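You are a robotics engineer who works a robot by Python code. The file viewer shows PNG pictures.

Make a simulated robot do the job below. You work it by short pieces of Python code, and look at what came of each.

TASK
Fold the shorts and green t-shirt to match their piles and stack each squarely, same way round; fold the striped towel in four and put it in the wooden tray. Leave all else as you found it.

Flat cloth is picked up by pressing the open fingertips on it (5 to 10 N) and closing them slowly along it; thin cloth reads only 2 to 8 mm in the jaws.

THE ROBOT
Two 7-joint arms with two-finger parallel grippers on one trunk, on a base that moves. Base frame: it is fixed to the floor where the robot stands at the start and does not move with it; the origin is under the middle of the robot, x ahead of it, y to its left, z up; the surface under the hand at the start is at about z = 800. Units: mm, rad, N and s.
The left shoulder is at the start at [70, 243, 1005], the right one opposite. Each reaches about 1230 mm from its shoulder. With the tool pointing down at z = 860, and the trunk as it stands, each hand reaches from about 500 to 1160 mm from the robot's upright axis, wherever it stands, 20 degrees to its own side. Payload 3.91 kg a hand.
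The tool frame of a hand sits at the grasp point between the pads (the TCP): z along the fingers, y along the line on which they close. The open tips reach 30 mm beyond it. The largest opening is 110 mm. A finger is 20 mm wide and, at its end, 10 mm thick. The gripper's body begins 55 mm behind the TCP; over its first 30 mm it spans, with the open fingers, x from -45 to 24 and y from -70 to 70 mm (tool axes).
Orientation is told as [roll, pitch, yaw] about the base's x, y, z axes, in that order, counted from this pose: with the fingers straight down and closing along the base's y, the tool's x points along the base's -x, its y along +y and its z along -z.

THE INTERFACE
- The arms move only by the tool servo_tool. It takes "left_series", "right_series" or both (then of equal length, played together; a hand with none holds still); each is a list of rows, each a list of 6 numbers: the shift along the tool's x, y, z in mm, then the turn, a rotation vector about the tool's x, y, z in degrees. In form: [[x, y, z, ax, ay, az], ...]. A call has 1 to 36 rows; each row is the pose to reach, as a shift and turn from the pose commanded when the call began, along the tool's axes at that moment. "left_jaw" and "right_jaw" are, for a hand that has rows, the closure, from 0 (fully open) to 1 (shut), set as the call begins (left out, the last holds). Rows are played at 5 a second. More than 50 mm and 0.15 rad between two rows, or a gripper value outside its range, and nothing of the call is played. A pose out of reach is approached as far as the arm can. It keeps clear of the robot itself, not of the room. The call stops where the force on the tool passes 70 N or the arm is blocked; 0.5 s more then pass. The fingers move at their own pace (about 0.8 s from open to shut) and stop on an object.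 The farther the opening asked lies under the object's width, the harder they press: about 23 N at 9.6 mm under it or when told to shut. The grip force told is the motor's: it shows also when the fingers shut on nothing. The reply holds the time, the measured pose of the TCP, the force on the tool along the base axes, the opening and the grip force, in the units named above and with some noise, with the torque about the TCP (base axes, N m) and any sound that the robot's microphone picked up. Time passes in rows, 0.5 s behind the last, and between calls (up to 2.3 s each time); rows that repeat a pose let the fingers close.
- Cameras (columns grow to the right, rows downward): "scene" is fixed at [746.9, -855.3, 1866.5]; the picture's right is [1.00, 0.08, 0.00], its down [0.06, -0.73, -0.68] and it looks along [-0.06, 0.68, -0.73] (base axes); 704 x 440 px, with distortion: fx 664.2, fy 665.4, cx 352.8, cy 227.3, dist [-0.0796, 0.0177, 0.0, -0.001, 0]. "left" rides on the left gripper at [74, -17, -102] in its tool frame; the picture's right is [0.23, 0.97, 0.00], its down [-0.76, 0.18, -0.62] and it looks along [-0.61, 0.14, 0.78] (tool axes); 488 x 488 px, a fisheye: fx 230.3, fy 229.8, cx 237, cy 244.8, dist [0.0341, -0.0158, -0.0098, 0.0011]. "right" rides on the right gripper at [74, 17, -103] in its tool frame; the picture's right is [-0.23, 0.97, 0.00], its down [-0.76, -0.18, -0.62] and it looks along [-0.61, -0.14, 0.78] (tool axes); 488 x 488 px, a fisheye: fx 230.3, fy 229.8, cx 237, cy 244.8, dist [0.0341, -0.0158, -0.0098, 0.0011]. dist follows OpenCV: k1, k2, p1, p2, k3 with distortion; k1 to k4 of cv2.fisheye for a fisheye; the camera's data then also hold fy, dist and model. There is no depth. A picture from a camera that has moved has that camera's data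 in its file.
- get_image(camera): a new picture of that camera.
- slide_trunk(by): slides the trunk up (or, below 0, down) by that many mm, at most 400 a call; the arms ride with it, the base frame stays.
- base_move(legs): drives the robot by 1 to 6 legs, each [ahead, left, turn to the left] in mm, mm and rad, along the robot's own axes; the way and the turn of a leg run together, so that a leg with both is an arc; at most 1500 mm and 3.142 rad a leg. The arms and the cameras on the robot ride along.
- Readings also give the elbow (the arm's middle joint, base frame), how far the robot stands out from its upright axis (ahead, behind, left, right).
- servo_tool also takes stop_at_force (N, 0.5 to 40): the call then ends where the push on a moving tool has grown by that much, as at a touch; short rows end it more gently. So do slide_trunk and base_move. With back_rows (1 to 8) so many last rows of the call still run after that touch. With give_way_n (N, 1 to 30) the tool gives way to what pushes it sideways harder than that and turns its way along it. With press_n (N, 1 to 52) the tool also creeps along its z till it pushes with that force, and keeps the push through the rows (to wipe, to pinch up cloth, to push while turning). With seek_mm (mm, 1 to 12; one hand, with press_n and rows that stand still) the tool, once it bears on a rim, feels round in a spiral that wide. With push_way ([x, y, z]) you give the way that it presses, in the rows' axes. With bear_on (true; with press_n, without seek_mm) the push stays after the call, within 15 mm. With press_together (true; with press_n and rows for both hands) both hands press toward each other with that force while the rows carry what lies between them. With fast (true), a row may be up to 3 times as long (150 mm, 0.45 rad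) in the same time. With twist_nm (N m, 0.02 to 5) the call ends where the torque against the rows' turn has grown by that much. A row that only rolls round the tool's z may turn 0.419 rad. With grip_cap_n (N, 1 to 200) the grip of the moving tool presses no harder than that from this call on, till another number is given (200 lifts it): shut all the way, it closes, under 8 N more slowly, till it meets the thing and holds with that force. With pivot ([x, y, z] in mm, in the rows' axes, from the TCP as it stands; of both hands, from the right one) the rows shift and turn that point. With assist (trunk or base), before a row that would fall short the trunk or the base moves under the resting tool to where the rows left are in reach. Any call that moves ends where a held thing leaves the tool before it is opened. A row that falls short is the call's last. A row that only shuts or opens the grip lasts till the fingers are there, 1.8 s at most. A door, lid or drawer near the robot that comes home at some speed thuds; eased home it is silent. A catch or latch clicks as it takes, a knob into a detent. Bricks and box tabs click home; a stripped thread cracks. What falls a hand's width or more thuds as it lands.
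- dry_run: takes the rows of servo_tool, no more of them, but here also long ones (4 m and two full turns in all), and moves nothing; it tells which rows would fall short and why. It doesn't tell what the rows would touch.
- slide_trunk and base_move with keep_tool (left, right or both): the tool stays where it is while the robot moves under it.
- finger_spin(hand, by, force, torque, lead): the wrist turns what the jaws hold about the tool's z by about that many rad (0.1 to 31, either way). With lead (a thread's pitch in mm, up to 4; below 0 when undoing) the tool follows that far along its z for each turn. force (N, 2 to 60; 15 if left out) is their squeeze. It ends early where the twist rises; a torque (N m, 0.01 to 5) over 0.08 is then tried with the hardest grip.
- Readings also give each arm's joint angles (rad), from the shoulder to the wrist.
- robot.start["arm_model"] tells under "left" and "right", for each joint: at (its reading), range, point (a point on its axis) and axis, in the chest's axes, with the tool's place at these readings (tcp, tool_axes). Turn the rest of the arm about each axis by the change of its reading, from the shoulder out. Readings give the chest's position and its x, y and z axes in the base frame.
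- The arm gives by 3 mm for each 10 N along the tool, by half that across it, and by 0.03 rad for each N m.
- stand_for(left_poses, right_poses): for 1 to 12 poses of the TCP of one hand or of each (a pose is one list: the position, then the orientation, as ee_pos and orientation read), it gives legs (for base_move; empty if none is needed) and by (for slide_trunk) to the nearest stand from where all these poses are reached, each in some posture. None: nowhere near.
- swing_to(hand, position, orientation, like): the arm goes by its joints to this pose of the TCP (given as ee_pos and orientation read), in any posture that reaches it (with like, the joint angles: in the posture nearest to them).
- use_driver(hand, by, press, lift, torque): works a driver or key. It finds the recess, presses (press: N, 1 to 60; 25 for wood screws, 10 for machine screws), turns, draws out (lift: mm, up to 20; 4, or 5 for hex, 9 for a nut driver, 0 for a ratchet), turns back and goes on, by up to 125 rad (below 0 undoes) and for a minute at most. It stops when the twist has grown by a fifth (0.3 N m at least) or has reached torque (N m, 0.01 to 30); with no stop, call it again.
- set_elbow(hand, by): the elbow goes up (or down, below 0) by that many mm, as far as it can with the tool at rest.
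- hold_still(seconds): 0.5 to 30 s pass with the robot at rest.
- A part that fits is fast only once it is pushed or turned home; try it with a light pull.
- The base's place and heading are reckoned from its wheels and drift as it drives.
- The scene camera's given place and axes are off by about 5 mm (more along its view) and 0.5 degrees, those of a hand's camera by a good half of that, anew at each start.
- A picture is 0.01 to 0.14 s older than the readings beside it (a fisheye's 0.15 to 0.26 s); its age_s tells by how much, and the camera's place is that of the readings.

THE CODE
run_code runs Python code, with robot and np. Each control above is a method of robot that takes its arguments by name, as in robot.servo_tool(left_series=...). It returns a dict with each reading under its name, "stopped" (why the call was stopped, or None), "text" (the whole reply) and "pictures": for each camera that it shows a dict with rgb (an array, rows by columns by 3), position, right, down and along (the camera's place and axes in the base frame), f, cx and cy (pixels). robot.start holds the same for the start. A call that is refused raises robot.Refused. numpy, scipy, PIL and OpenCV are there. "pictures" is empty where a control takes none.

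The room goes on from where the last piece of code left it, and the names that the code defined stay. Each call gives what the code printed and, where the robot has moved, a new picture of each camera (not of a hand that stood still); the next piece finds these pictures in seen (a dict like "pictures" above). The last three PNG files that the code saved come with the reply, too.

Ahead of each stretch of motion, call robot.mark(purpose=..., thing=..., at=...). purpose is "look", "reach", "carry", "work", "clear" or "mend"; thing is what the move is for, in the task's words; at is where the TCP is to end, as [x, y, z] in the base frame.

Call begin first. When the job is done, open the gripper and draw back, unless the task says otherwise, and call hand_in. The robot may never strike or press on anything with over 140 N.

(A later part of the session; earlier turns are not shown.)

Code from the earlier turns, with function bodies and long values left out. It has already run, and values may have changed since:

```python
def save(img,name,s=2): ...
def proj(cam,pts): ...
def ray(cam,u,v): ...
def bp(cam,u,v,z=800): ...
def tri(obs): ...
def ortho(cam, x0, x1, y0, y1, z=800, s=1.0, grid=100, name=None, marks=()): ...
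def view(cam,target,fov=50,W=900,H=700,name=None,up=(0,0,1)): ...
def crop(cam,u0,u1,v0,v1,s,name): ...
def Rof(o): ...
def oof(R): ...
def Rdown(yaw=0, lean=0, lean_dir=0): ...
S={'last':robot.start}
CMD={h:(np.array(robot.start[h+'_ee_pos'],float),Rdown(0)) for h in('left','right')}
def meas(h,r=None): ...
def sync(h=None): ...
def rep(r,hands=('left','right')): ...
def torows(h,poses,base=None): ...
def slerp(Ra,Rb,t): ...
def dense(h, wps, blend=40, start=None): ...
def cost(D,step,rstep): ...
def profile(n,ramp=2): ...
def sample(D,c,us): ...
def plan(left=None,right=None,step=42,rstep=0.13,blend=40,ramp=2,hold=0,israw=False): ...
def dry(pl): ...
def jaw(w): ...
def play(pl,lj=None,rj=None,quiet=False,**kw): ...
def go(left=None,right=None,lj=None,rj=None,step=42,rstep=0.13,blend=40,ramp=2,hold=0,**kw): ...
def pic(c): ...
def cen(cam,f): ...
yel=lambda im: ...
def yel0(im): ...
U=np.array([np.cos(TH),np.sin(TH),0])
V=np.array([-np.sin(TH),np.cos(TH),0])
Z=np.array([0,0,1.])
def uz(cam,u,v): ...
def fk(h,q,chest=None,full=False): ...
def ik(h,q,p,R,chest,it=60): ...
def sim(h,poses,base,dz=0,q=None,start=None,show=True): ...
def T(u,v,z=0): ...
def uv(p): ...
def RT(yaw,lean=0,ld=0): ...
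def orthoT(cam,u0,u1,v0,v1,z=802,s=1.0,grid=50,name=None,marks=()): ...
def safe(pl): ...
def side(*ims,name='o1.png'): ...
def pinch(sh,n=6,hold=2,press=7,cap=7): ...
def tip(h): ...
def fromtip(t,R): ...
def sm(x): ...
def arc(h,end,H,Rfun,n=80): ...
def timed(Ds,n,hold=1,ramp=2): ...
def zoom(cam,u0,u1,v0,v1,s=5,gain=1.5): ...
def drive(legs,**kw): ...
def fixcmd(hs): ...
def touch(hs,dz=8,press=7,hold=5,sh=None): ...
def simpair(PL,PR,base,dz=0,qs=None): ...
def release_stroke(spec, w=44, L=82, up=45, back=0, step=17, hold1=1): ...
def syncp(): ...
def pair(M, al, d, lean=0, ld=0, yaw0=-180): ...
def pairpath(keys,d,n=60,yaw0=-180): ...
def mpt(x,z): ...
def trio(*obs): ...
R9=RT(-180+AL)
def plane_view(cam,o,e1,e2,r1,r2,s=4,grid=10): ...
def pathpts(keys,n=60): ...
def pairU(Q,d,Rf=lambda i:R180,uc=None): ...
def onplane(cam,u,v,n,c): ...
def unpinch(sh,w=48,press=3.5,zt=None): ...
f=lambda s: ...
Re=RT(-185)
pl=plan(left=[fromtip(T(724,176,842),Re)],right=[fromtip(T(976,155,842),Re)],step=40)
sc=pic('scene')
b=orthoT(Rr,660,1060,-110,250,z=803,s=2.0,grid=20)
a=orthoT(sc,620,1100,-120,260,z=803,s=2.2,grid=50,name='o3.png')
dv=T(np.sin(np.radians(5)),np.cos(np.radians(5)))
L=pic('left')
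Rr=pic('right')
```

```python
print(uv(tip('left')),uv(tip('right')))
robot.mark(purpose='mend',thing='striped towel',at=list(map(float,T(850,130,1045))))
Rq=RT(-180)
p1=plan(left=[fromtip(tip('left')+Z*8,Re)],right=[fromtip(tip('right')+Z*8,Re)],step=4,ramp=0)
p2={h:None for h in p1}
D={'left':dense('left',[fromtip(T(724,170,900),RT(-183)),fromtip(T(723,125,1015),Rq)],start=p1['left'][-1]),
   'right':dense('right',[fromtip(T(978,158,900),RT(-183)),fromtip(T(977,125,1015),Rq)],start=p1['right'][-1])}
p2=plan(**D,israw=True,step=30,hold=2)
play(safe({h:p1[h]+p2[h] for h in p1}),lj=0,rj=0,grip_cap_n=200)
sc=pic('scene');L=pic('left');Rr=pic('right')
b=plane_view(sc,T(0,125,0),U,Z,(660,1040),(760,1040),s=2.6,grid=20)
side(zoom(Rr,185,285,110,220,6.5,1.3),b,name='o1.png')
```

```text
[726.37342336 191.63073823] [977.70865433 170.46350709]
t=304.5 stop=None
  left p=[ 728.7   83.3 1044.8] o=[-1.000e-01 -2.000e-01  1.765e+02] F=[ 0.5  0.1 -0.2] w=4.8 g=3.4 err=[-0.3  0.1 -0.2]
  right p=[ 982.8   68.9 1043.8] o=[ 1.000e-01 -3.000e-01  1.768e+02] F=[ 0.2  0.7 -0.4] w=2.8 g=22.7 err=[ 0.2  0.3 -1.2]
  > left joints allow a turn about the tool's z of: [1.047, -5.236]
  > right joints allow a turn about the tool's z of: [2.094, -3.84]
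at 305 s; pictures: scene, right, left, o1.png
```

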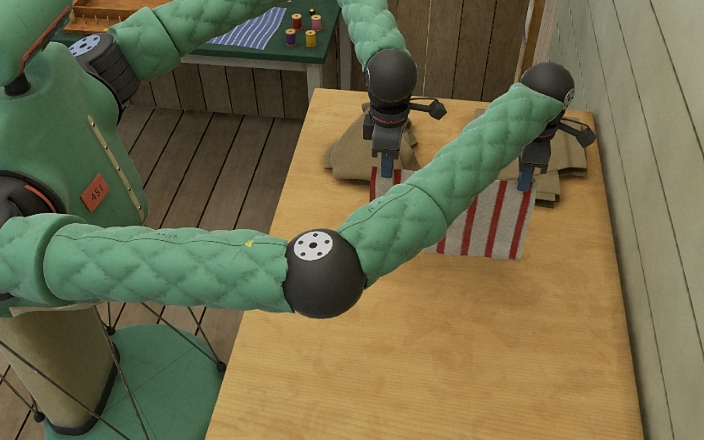

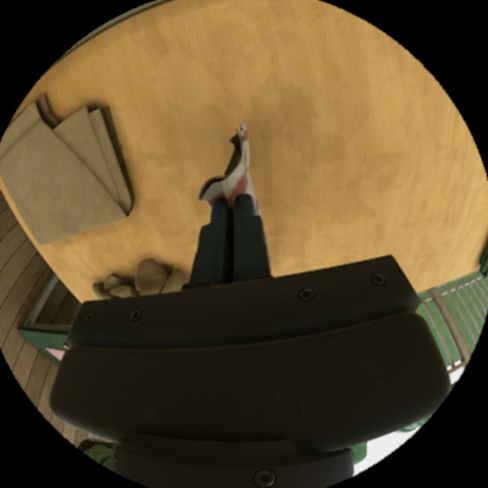

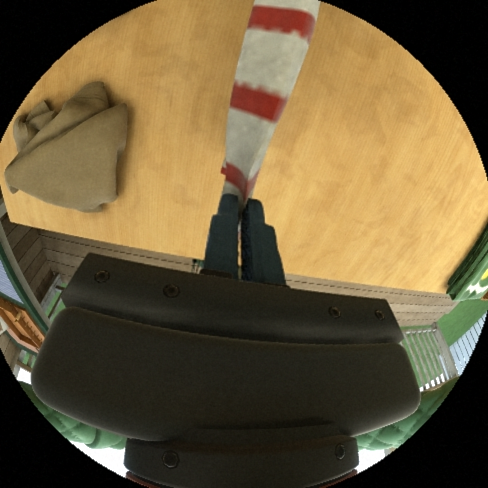

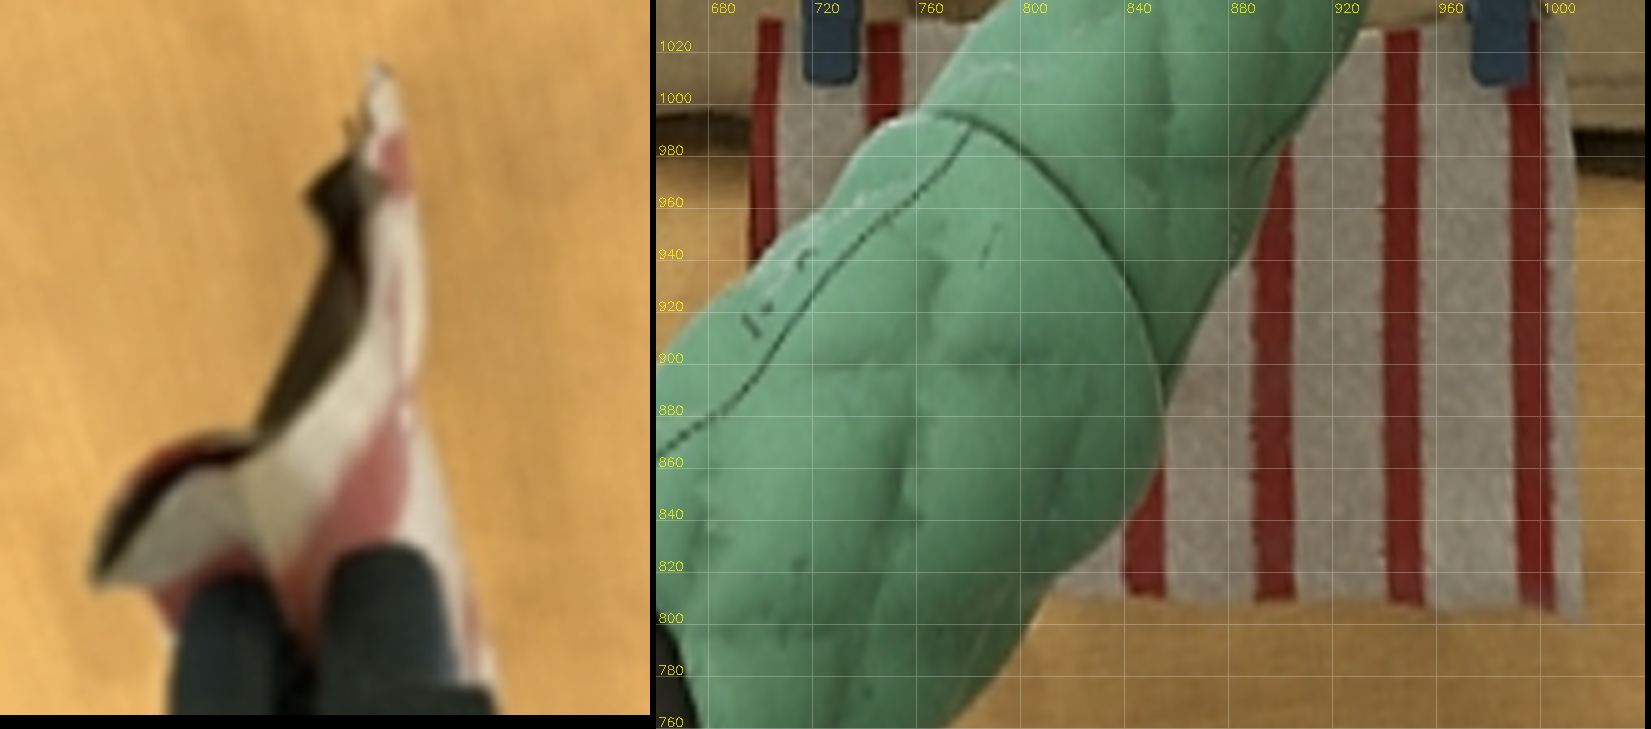

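```python
for px in[(243.2,119.5),(239,128),(232,140),(199.5,199.5),(223,177)]:
    print(px,[(uv(q).round().tolist(),q[2].round()) for q in [onplane(Rr,*px,U,uu) for uu in(995,1003,1010)]])
q=proj(sc,T(1017,125,802));print(q)
p,res=tri([(sc,*q),(Rr,243.2,119.5)]);print(uv(p),p[2],res)
side(zoom(L,190,340,0,230,4,1.2),zoom(Rr,185,285,110,220,8,1.8),name='o1.png')
```

```text
(243.2, 119.5) [([995.0, 109.0], np.float64(753.0)), ([1003.0, 109.0], np.float64(810.0)), ([1010.0, 109.0], np.float64(859.0))]
(239, 128) [([995.0, 117.0], np.float64(826.0)), ([1003.0, 116.0], np.float64(873.0)), ([1010.0, 114.0], np.float64(913.0))]
(232, 140) [([995.0, 125.0], np.float64(893.0)), ([1003.0, 123.0], np.float64(929.0)), ([1010.0, 121.0], np.float64(961.0))]
(199.5, 199.5) [([995.0, 143.0], np.float64(1027.0)), ([1003.0, 138.0], np.float64(1044.0)), ([1010.0, 133.0], np.float64(1060.0))]
(223, 177) [([995.0, 130.0], np.float64(1000.0)), ([1003.0, 127.0], np.float64(1021.0)), ([1010.0, 124.0], np.float64(1040.0))]
[519.43647245 262.88414446]
[1008.77558146  107.30592898] 824.4407981403197 [np.float64(3.9496693783964347), np.float64(3.949669378396246)]
at 305 s; pictures: o1.png
```

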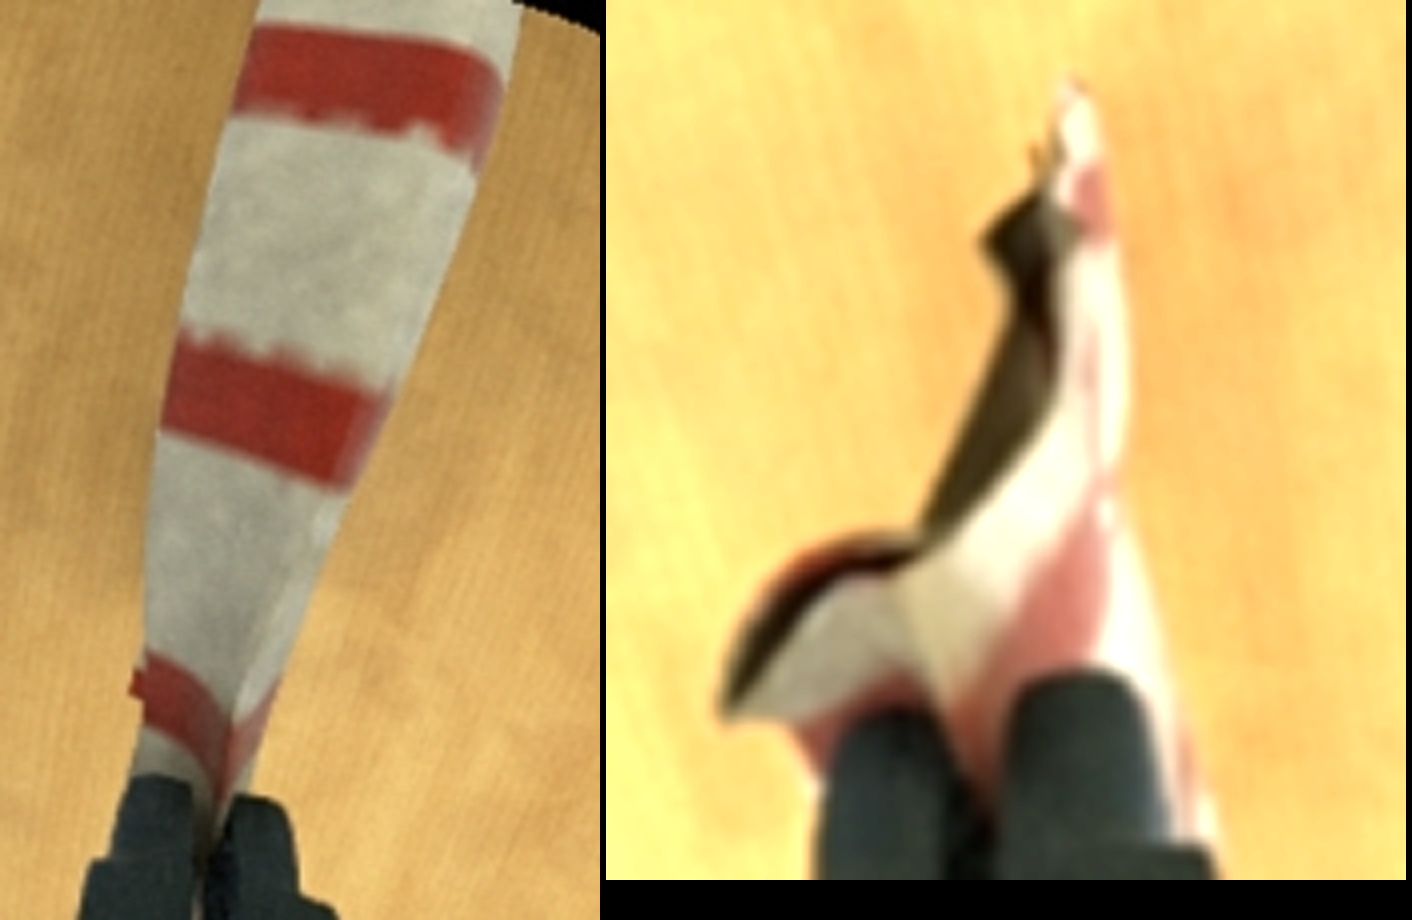

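```python
robot.mark(purpose='mend',thing='striped towel',at=list(map(float,T(850,-135,845))))
Q=pathpts([T(850,125,1015),T(850,85,997),T(850,25,972),T(850,-50,905),T(850,-122,820)],60)
l,r_=pairU(Q,254,lambda i:RT(-180,22*sm(i/59),90))
pl=plan(left=l,right=r_,step=26,israw=True,hold=1)
play(safe(pl))
sc=pic('scene');L=pic('left');Rr=pic('right')
a=orthoT(L,640,1040,-190,130,z=803,s=2.0,grid=20)
b=orthoT(Rr,660,1060,-190,130,z=803,s=2.0,grid=20)
side(a,b,name='o1.png')
a=orthoT(sc,620,1100,-220,140,z=803,s=2.2,grid=50,name='o3.png')
```

```text
t=309.2 stop=None
  left p=[ 713.9 -173.8  847. ] o=[-22.   -0.3 176.9] F=[0.3 0.3 0.2] w=4.8 g=3.8 err=[-0.2  0.8 -0.8]
  right p=[ 967.3 -188.5  846.5] o=[-22.1   0.2 176.6] F=[0.8 0.6 0.2] w=2.8 g=22.9 err=[-0.4  0.8 -1.3]
  > left joints allow a turn about the tool's z of: [1.222, -4.712]
  > right joints allow a turn about the tool's z of: [2.269, -3.665]
at 309 s; pictures: scene, right, left, o1.png, o3.png
```

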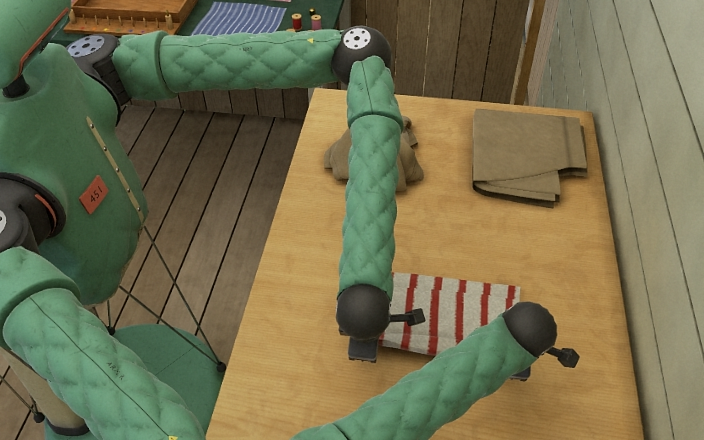

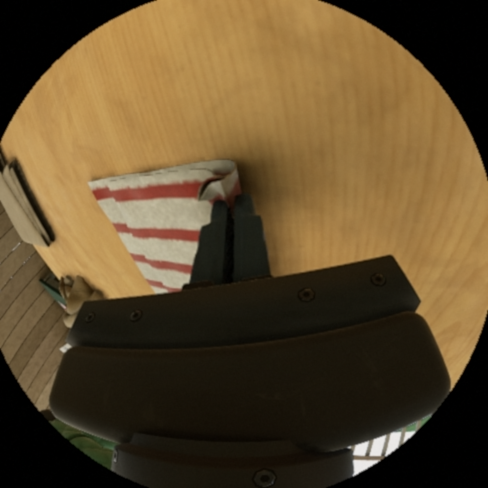

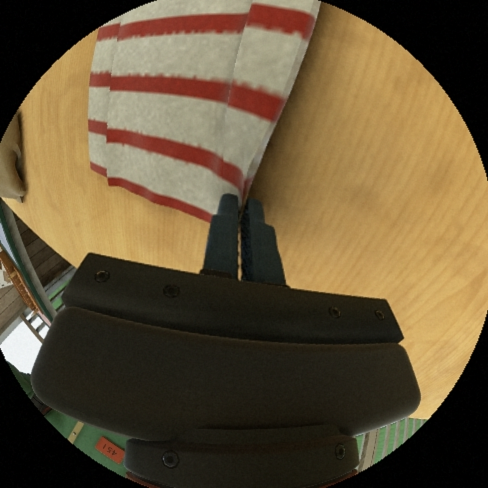

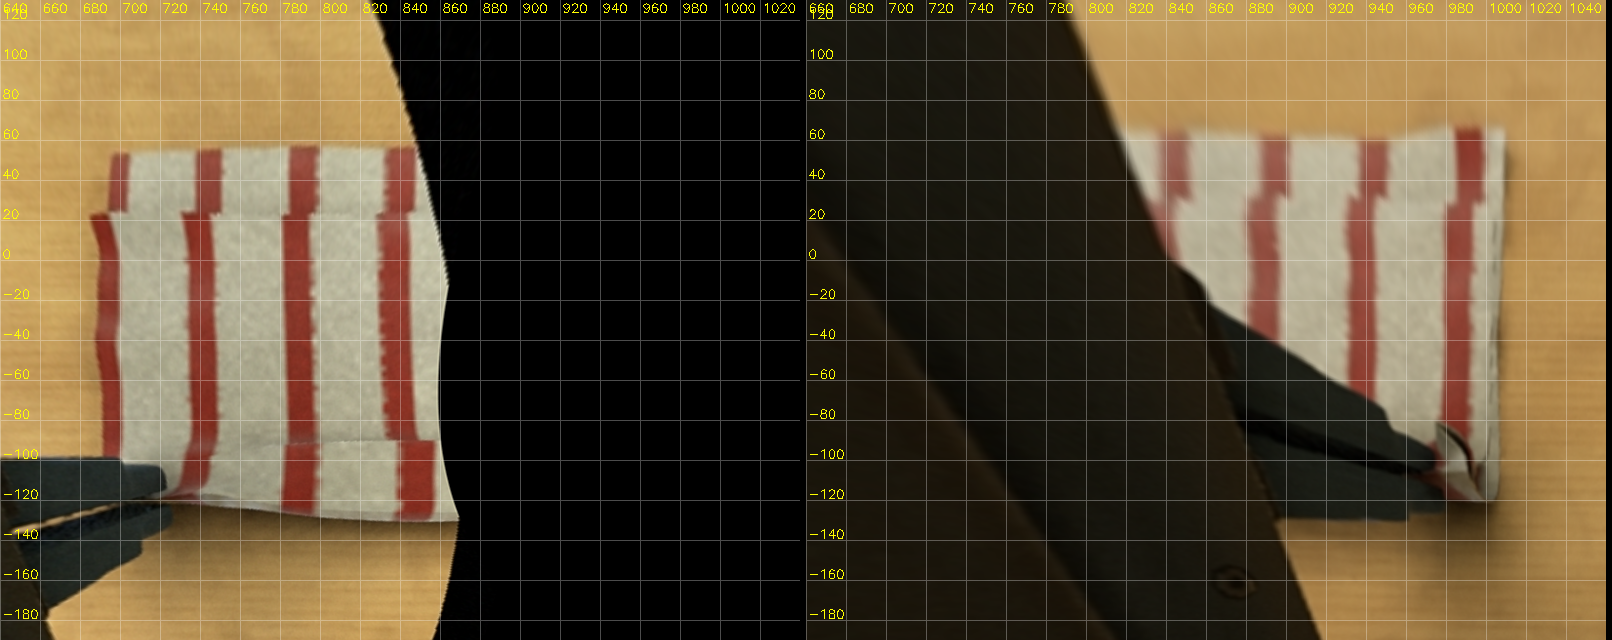

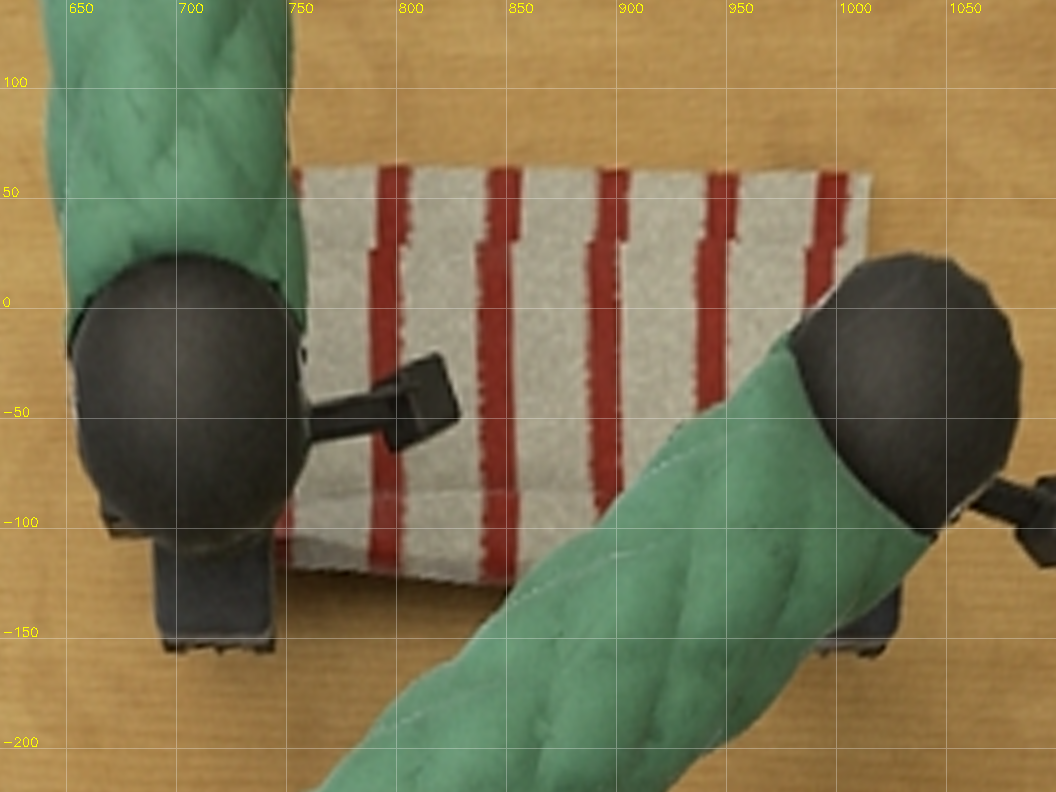

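```python
tl,tr=tip('left'),tip('right');Rl=CMD['left'][1];zt=Rl[:,2]
robot.mark(purpose='clear',thing='striped towel',at=list(map(float,T(850,-60,900))))
p1=plan(left=[CMD['left']],right=[CMD['right']],ramp=0,hold=1)
p2=plan(left=[fromtip(tl-zt*45+Z*10,Rl),fromtip(T(740,-40,900),RT(-150)),fromtip(T(850,50,870),RT(-90))],
        right=[fromtip(tr-zt*45+Z*10,Rl),fromtip(T(950,-190,900),RT(-150)),fromtip(T(850,-190,880),RT(-90))],step=36)
pl={h:p1[h]+p2[h] for h in p1}
print(min(np.linalg.norm(a[0]-b[0]) for a,b in zip(pl['left'],pl['right'])))
play(safe(pl),lj=44,rj=44)
sc=pic('scene');L=pic('left');Rr=pic('right')
a=orthoT(L,660,1040,-210,110,z=803,s=2.0,grid=20)
b=orthoT(Rr,660,1040,-210,110,z=803,s=2.0,grid=20)
side(a,b,name='o1.png')
a=orthoT(sc,620,1100,-220,140,z=803,s=2.2,grid=50,name='o3.png')
```

```text
220.8275226946923
t=313.7 stop=None
  left p=[851.2   1.7 900. ] o=[ -0.2   0.1 -93.4] F=[ 0.2 -0.1  0.1] w=43.7 g=0.1 err=[-0.3  0.7  0. ]
  right p=[ 837.7 -237.9  908.5] o=[  0.1   0.1 -93.2] F=[ 0.8  0.9 -0.3] w=44.1 g=0.1 err=[ 0.   0.7 -1.5]
  > left joints allow a turn about the tool's z of: [2.443, -3.491]
  > right joints allow a turn about the tool's z of: [3.491, -2.269]
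at 314 s; pictures: scene, right, left, o1.png, o3.png
```

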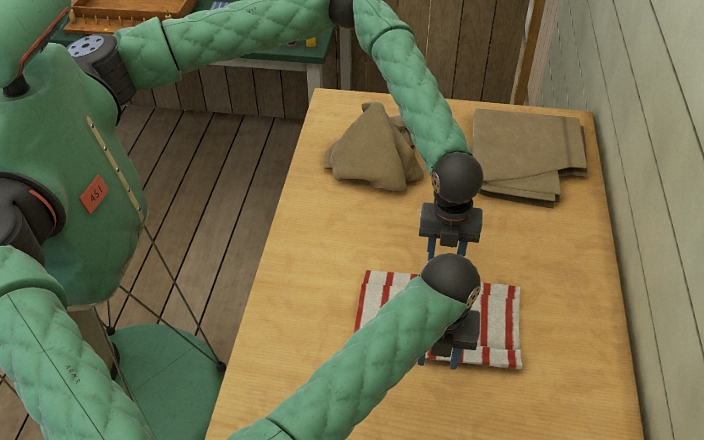

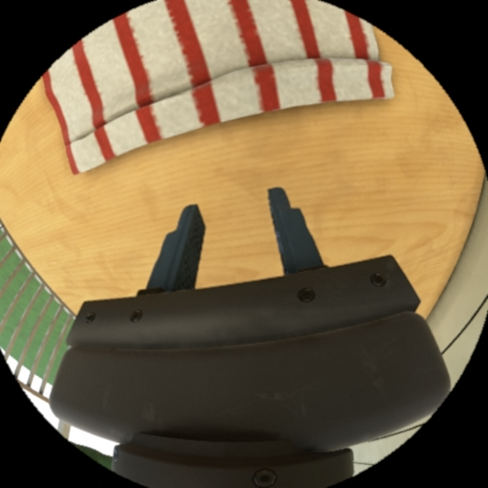

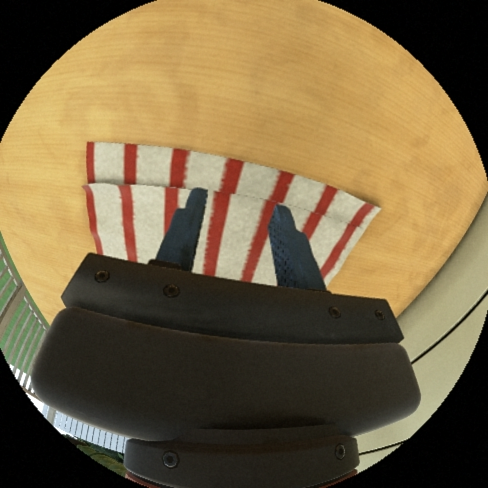

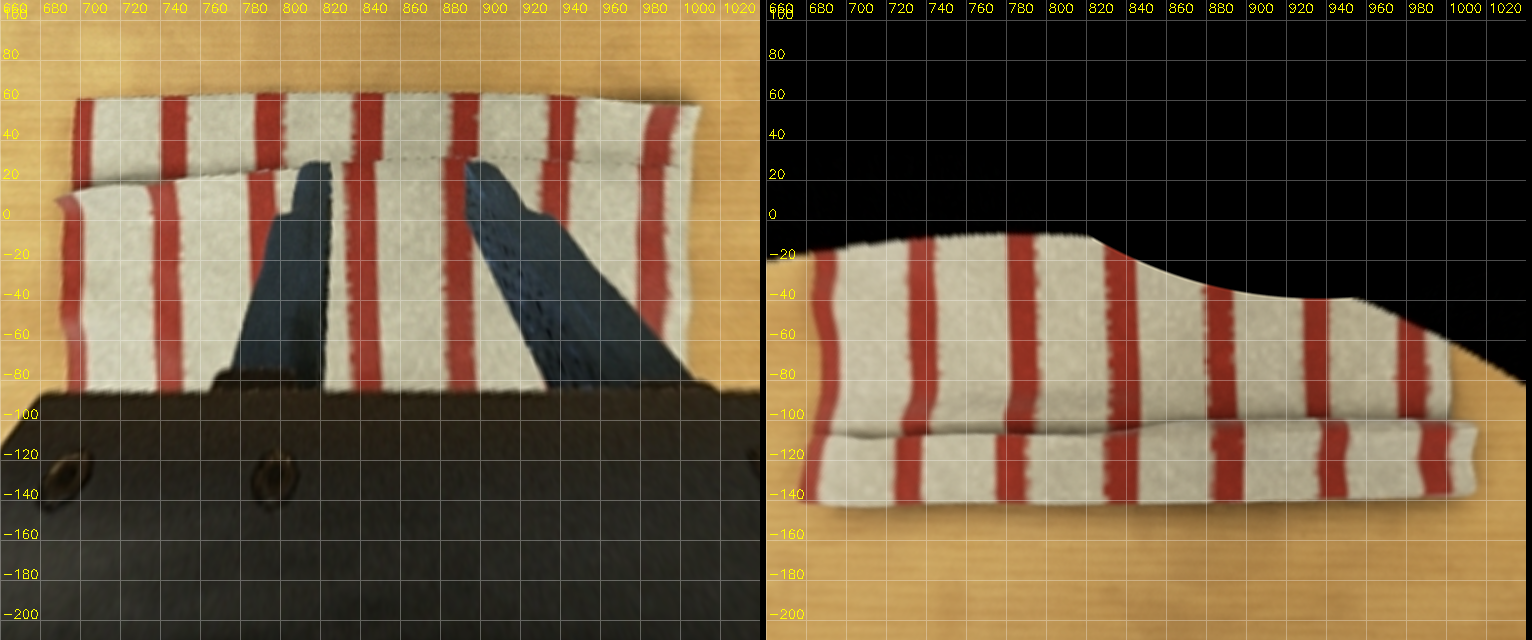

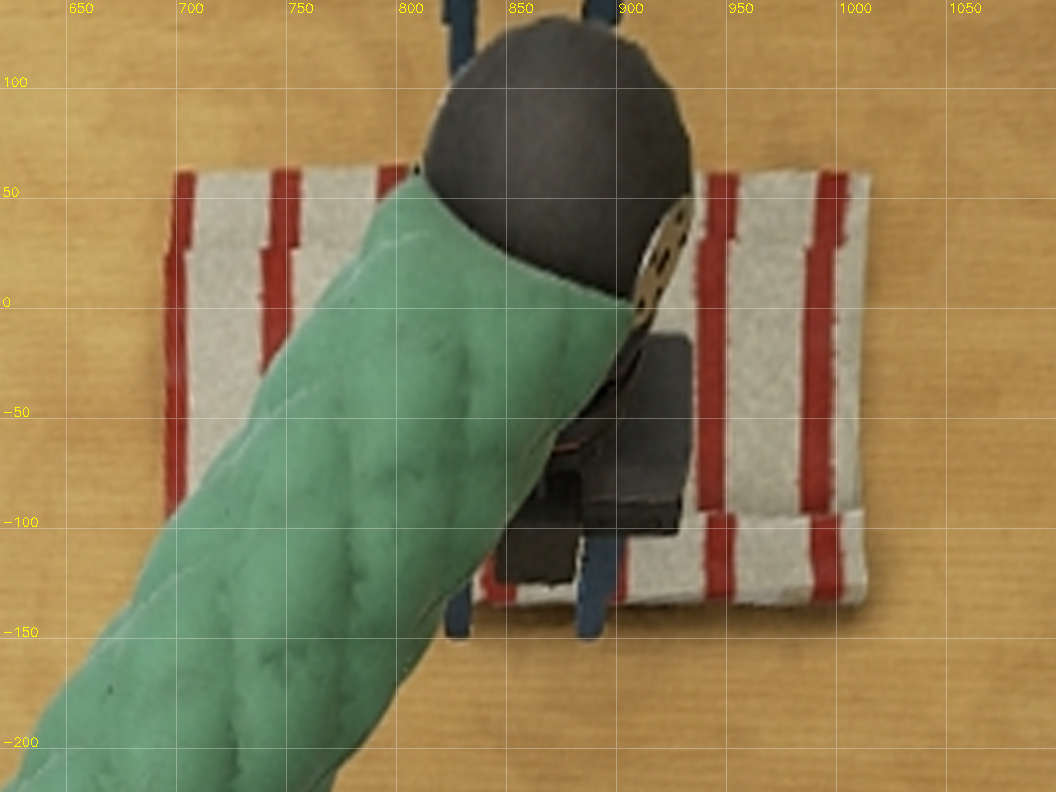

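```python
Rs=RT(-90,20,-90)
robot.mark(purpose='work',thing='striped towel',at=list(map(float,T(850,57,835))))
pl=plan(left=[fromtip(T(850,8,835),Rs),fromtip(T(850,6,816),Rs)],right=[fromtip(T(849,-144,850),R9),fromtip(T(849,-144,812),R9)],step=22,blend=15)
play(safe(pl),lj=96,rj=96)
r=touch(['right'],dz=9,press=11,hold=3);fixcmd(['right'])
r=touch(['left'],dz=6,press=3,hold=2);fixcmd(['left'])
p0,R_=CMD['left']
pl={'left':[(p0+V*38*min(1,(i+1)/6),R_) for i in range(7)]}
r=play(pl,press_n=3);fixcmd(['left'])
sc=pic('scene');L=pic('left');Rr=pic('right')
a=orthoT(L,660,1040,-210,110,z=803,s=2.0,grid=20)
b=orthoT(Rr,660,1040,-210,110,z=803,s=2.0,grid=20)
side(a,b,name='o1.png')
a=orthoT(sc,620,1100,-220,140,z=803,s=2.2,grid=50,name='o3.png')
```

```text
t=315.5 stop=None
  left p=[849.3 -31.8 844. ] o=[  0.1 -19.7 -93.5] F=[0.1 0.  0.1] w=96.0 g=0.0 err=[-0.2  0.9 -0.2]
  right p=[ 839.4 -191.8  840.4] o=[ -0.1   0.3 -91.7] F=[ 0.6  0.5 -0.1] w=95.8 g=0.0 err=[ 0.1  0.8 -1.6]
  > left joints allow a turn about the tool's z of: [2.443, -4.014]
  > right joints allow a turn about the tool's z of: [3.491, -2.443]
t=316.8 stop=None
  right p=[ 840.  -191.7  831.5] o=[ -0.1   0.5 -91.7] F=[-2.4 -1.3 14.2] w=95.8 g=0.0 err=[ 0.7  0.9 -1.5]
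  > right joints allow a turn about the tool's z of: [3.491, -2.443]
t=318.0 stop=None
  left p=[848.5 -35.5 834.4] o=[  0.  -19.7 -93.5] F=[0.5 0.2 0.2] w=96.0 g=0.0 err=[-0.9 -0.8 -4.2]
  > left joints allow a turn about the tool's z of: [2.443, -4.014]
t=319.8 stop=None
  left p=[ 8.506e+02 -6.000e-01  8.337e+02] o=[  0.1 -20.1 -93.5] F=[-0.3 -5.8  8.6] w=96.0 g=0.1 err=[-0.1 -3.  -0.6]
  > left joints allow a turn about the tool's z of: [2.443, -3.665]
at 320 s; pictures: scene, right, left, o1.png, o3.png
```

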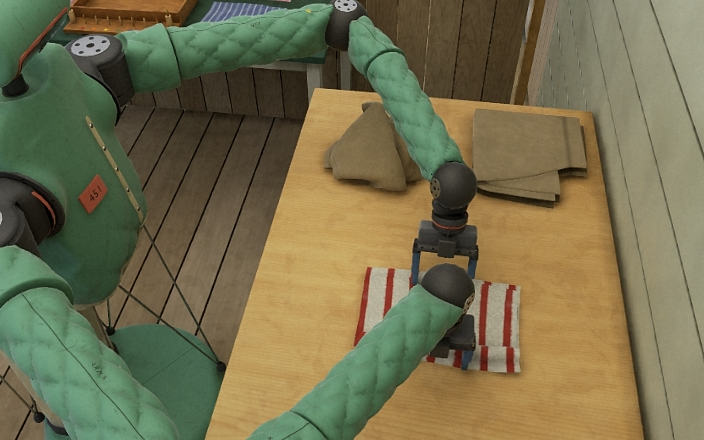

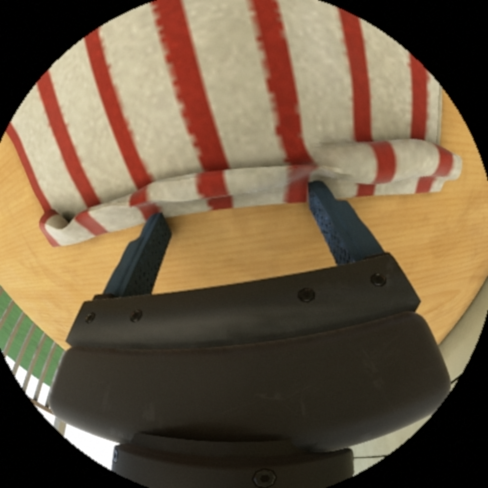

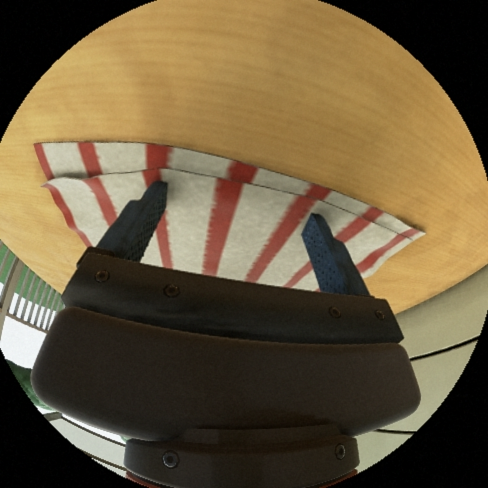

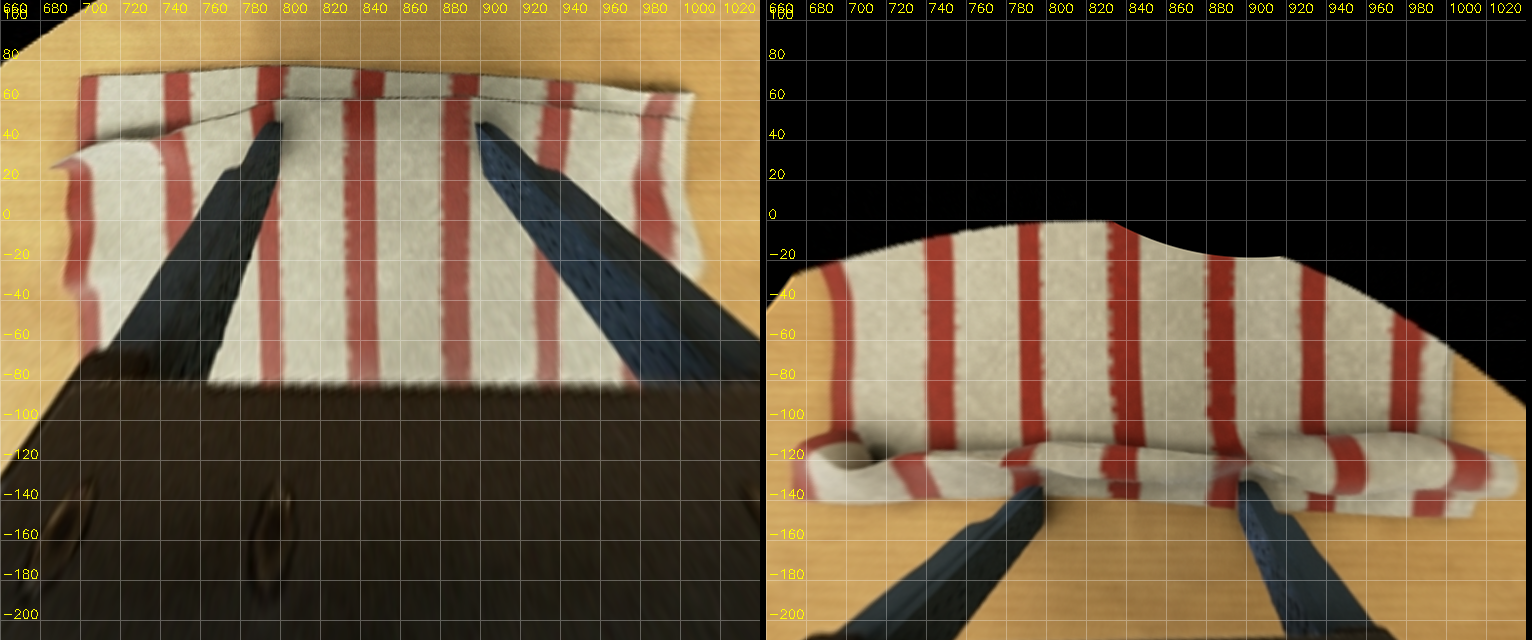

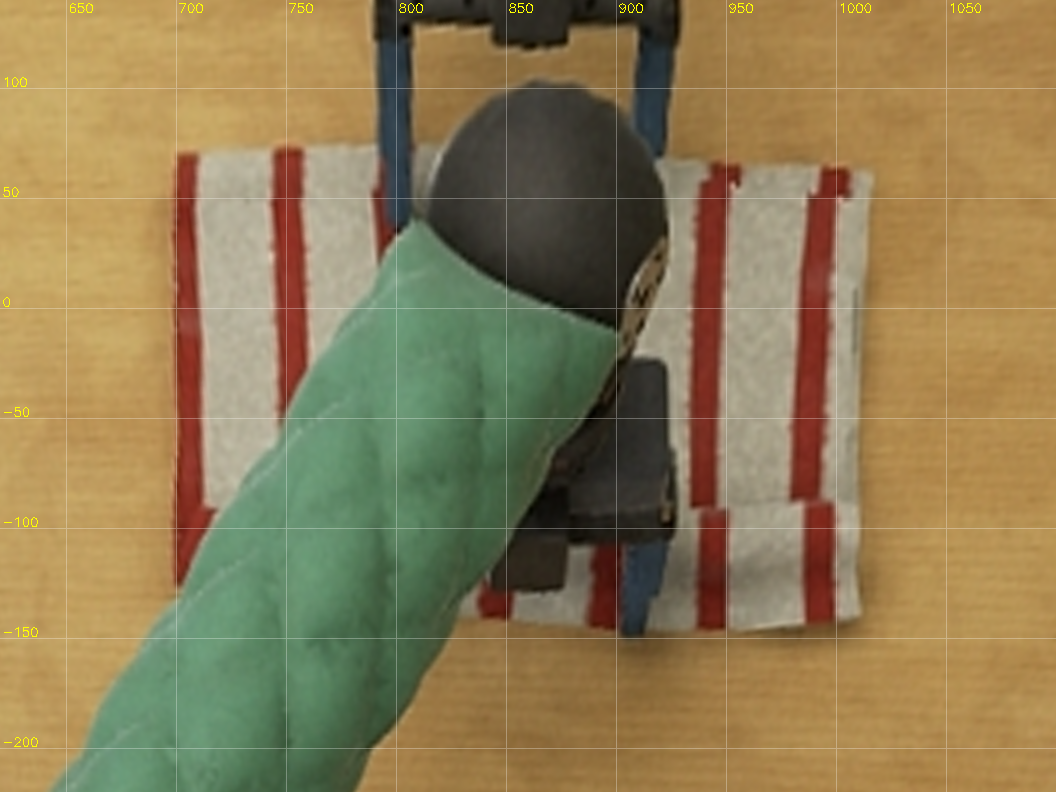

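```python
Rs2=RT(-90,12,90)
robot.mark(purpose='work',thing='striped towel',at=list(map(float,T(849,-200,870))))
p1=plan(right=[fromtip(T(849,-146,848),RT(-90,6,90)),fromtip(T(849,-84,848),Rs2),fromtip(T(849,-84,811),Rs2)],step=22,blend=18,ramp=1)
D=dense('right',[fromtip(T(849,-190,811),Rs2),fromtip(T(849,-196,850),Rs2)],10,start=p1['right'][-1])
p2=plan(right=D,israw=True,step=16,hold=1)
play(safe({'right':p1['right']+p2['right']}),rj=106)
sc=pic('scene');L=pic('left');Rr=pic('right')
a=orthoT(L,660,1040,-210,110,z=803,s=2.0,grid=20)
b=orthoT(Rr,660,1040,-210,110,z=803,s=2.0,grid=20)
side(a,b,name='o1.png')
a=orthoT(sc,620,1100,-220,140,z=803,s=2.2,grid=50,name='o3.png')
rep(S['last'])
```

```text
t=324.2 stop=None
  right p=[ 835.1 -250.8  878.5] o=[  0.1  12.1 -93.3] F=[ 0.9  0.5 -0.3] w=105.7 g=0.0 err=[-0.9 -0.  -0.8]
  > right joints allow a turn about the tool's z of: [3.665, -2.269]
t=324.2 stop=None
  left p=[8.511e+02 8.000e-01 8.337e+02] o=[  0.1 -19.8 -93.5] F=[ 0.  -0.8  8.3] w=96.0 g=0.0 err=[0.5 2.  1.7]
  right p=[ 835.1 -250.8  878.5] o=[  0.1  12.1 -93.3] F=[ 0.9  0.5 -0.3] w=105.7 g=0.0 err=[-0.9 -0.  -0.8]
  > right joints allow a turn about the tool's z of: [3.665, -2.269]
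at 324 s; pictures: scene, right, o1.png, o3.png
```

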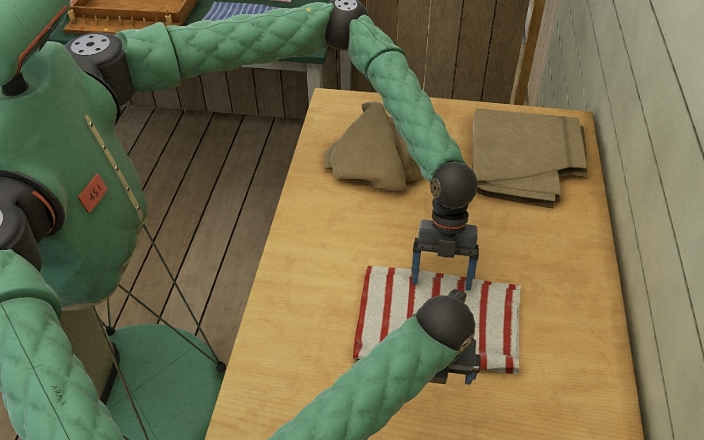

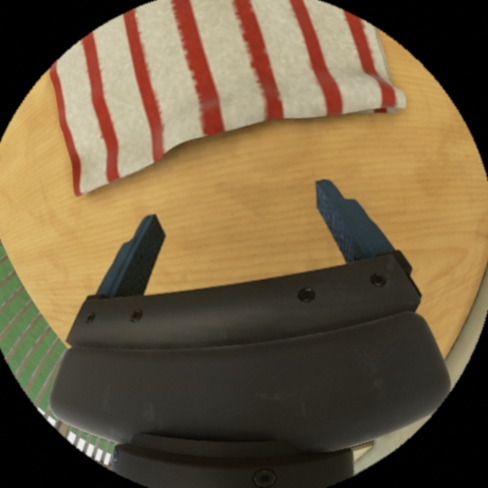

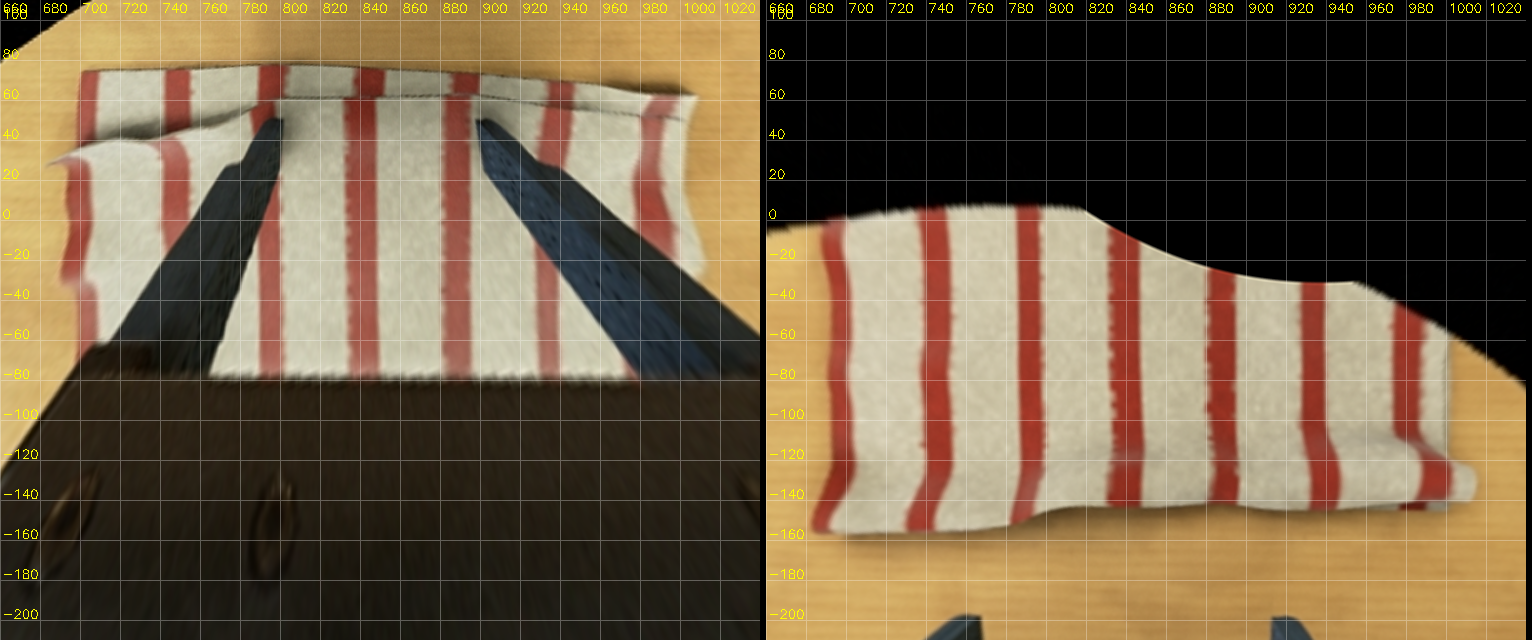

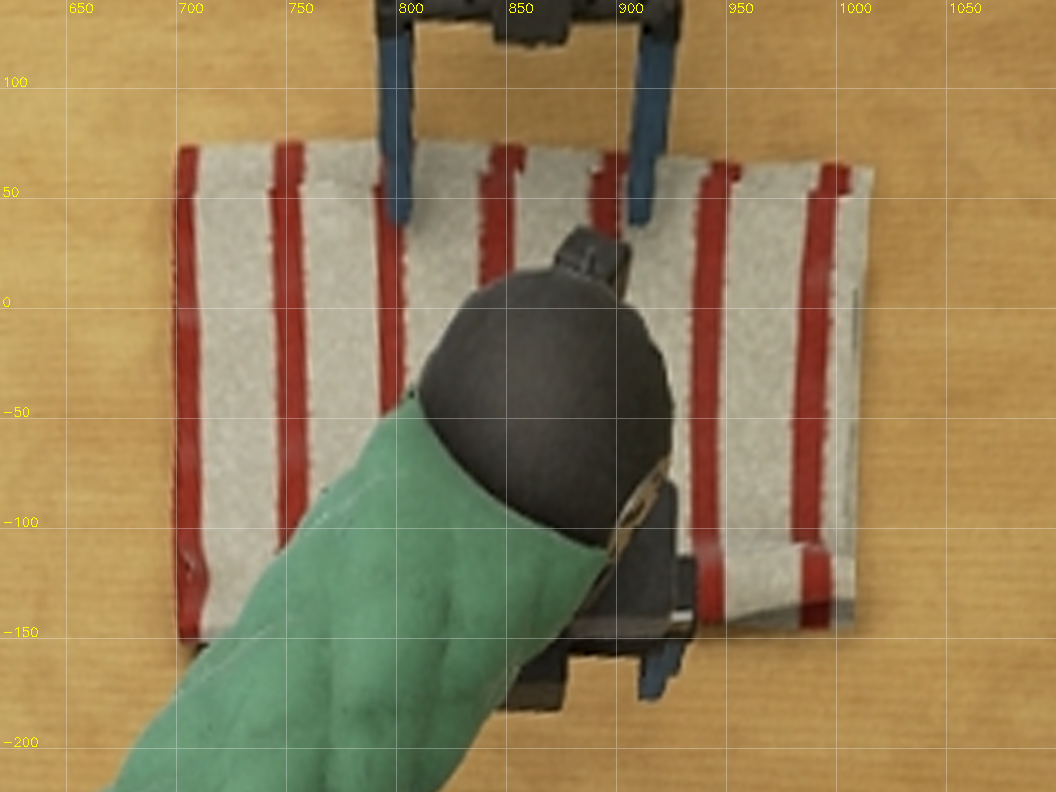

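```python
Rl=RT(-90,9,-90);Rr_=RT(-90,2,90)
robot.mark(purpose='reach',thing='striped towel',at=list(map(float,T(850,-32,833))))
pl=plan(left=[fromtip(tip('left')+Z*22,CMD['left'][1]),fromtip(T(850,63,828),Rl),fromtip(T(850,63,812),Rl)],
        right=[fromtip(T(850,-129,845),Rr_),fromtip(T(850,-129,814),Rr_)],step=12,blend=14,ramp=1)
p1={h:v[:2] for h,v in pl.items()};p2={h:v[2:] for h,v in pl.items()}
safe(pl);play(p1,quiet=True);play(p2,lj=56,rj=56)
r=touch(['left','right'],dz=9,press=8,hold=4)
sc=pic('scene');L=pic('left');Rr=pic('right')
a=orthoT(L,660,1040,-210,110,z=803,s=2.0,grid=20)
b=orthoT(Rr,660,1040,-210,110,z=803,s=2.0,grid=20)
side(a,b,name='o1.png')
print(S['last']['text'])
```

```text
t=327.7 stop=None
  left p=[852.6  20.6 839.8] o=[  0.   -8.8 -93.4] F=[ 0.1  0.1 -0.2] w=56.1 g=0.0 err=[ 0.1  1.9 -1.8]
  right p=[ 840.6 -179.   843. ] o=[ -0.2   2.4 -93.4] F=[1.2 0.8 2.5] w=55.7 g=0.0 err=[-0.5 -0.2 -1. ]
  > left joints allow a turn about the tool's z of: [2.443, -3.491]
  > right joints allow a turn about the tool's z of: [3.491, -2.443]
t=329.1 stop=None
  left p=[852.8  19.3 832.2] o=[ -0.3  -8.6 -93.4] F=[-0.1  2.1  9.2] w=56.1 g=0.3 err=[ 0.4  2.1 -0.5]
  right p=[ 840.  -178.2  832.3] o=[ -0.1   2.3 -93.4] F=[-1.8  0.   9.4] w=55.4 g=0.0 err=[-1.1  0.2 -2.7]
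  > left joints allow a turn about the tool's z of: [2.443, -3.491]
  > right joints allow a turn about the tool's z of: [3.491, -2.443]
time: 329.1
left_ee_pos: [852.8, 19.3, 832.2]
left_orientation: [-0.005, -0.15, -1.63]
left_force: [-0.1, 2.1, 9.2]
left_mean force: [0.28, 2.28, 11.82]
left_torque: [0.11, 0.21, -0.04]
left_grip_width: 56.1
left_finger_force: 0.3
left_joint angles: [1.625, 0.511, -1.784, 1.653, 1.676, -1.246, -0.518]
left_elbow: [604.0, 476.0, 1121.0]
right_ee_pos: [840.0, -178.2, 832.3]
right_orientation: [-0.002, 0.04, -1.63]
right_force: [-1.8, 0.0, 9.4]
right_mean force: [-0.81, 0.08, 7.09]
right_torque: [-0.13, 0.11, 0.0]
right_grip_width: 55.4
right_finger_force: 0.0
right_joint angles: [1.506, 0.759, -1.621, 1.763, -1.621, 1.449, -0.503]
right_elbow: [535.0, -587.0, 1074.0]
left joints allow a turn about the tool's z of: [2.443, -3.491]
right joints allow a turn about the tool's z of: [3.491, -2.443]
trunk travel left (down, up): [-550.0, 390.0]
robot x, y, heading: [48.3, 0.9, 0.001]
stands out: [870.0, 270.0, 560.0, 670.0]
chest position: [55.9, -1.1, 1101.8]
chest axes: [[1.0, 0.0027, -0.009], [-0.0027, 1.0, 0.0007], [0.009, -0.0007, 1.0]]
at 329 s; pictures: scene, right, left, o1.png
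```

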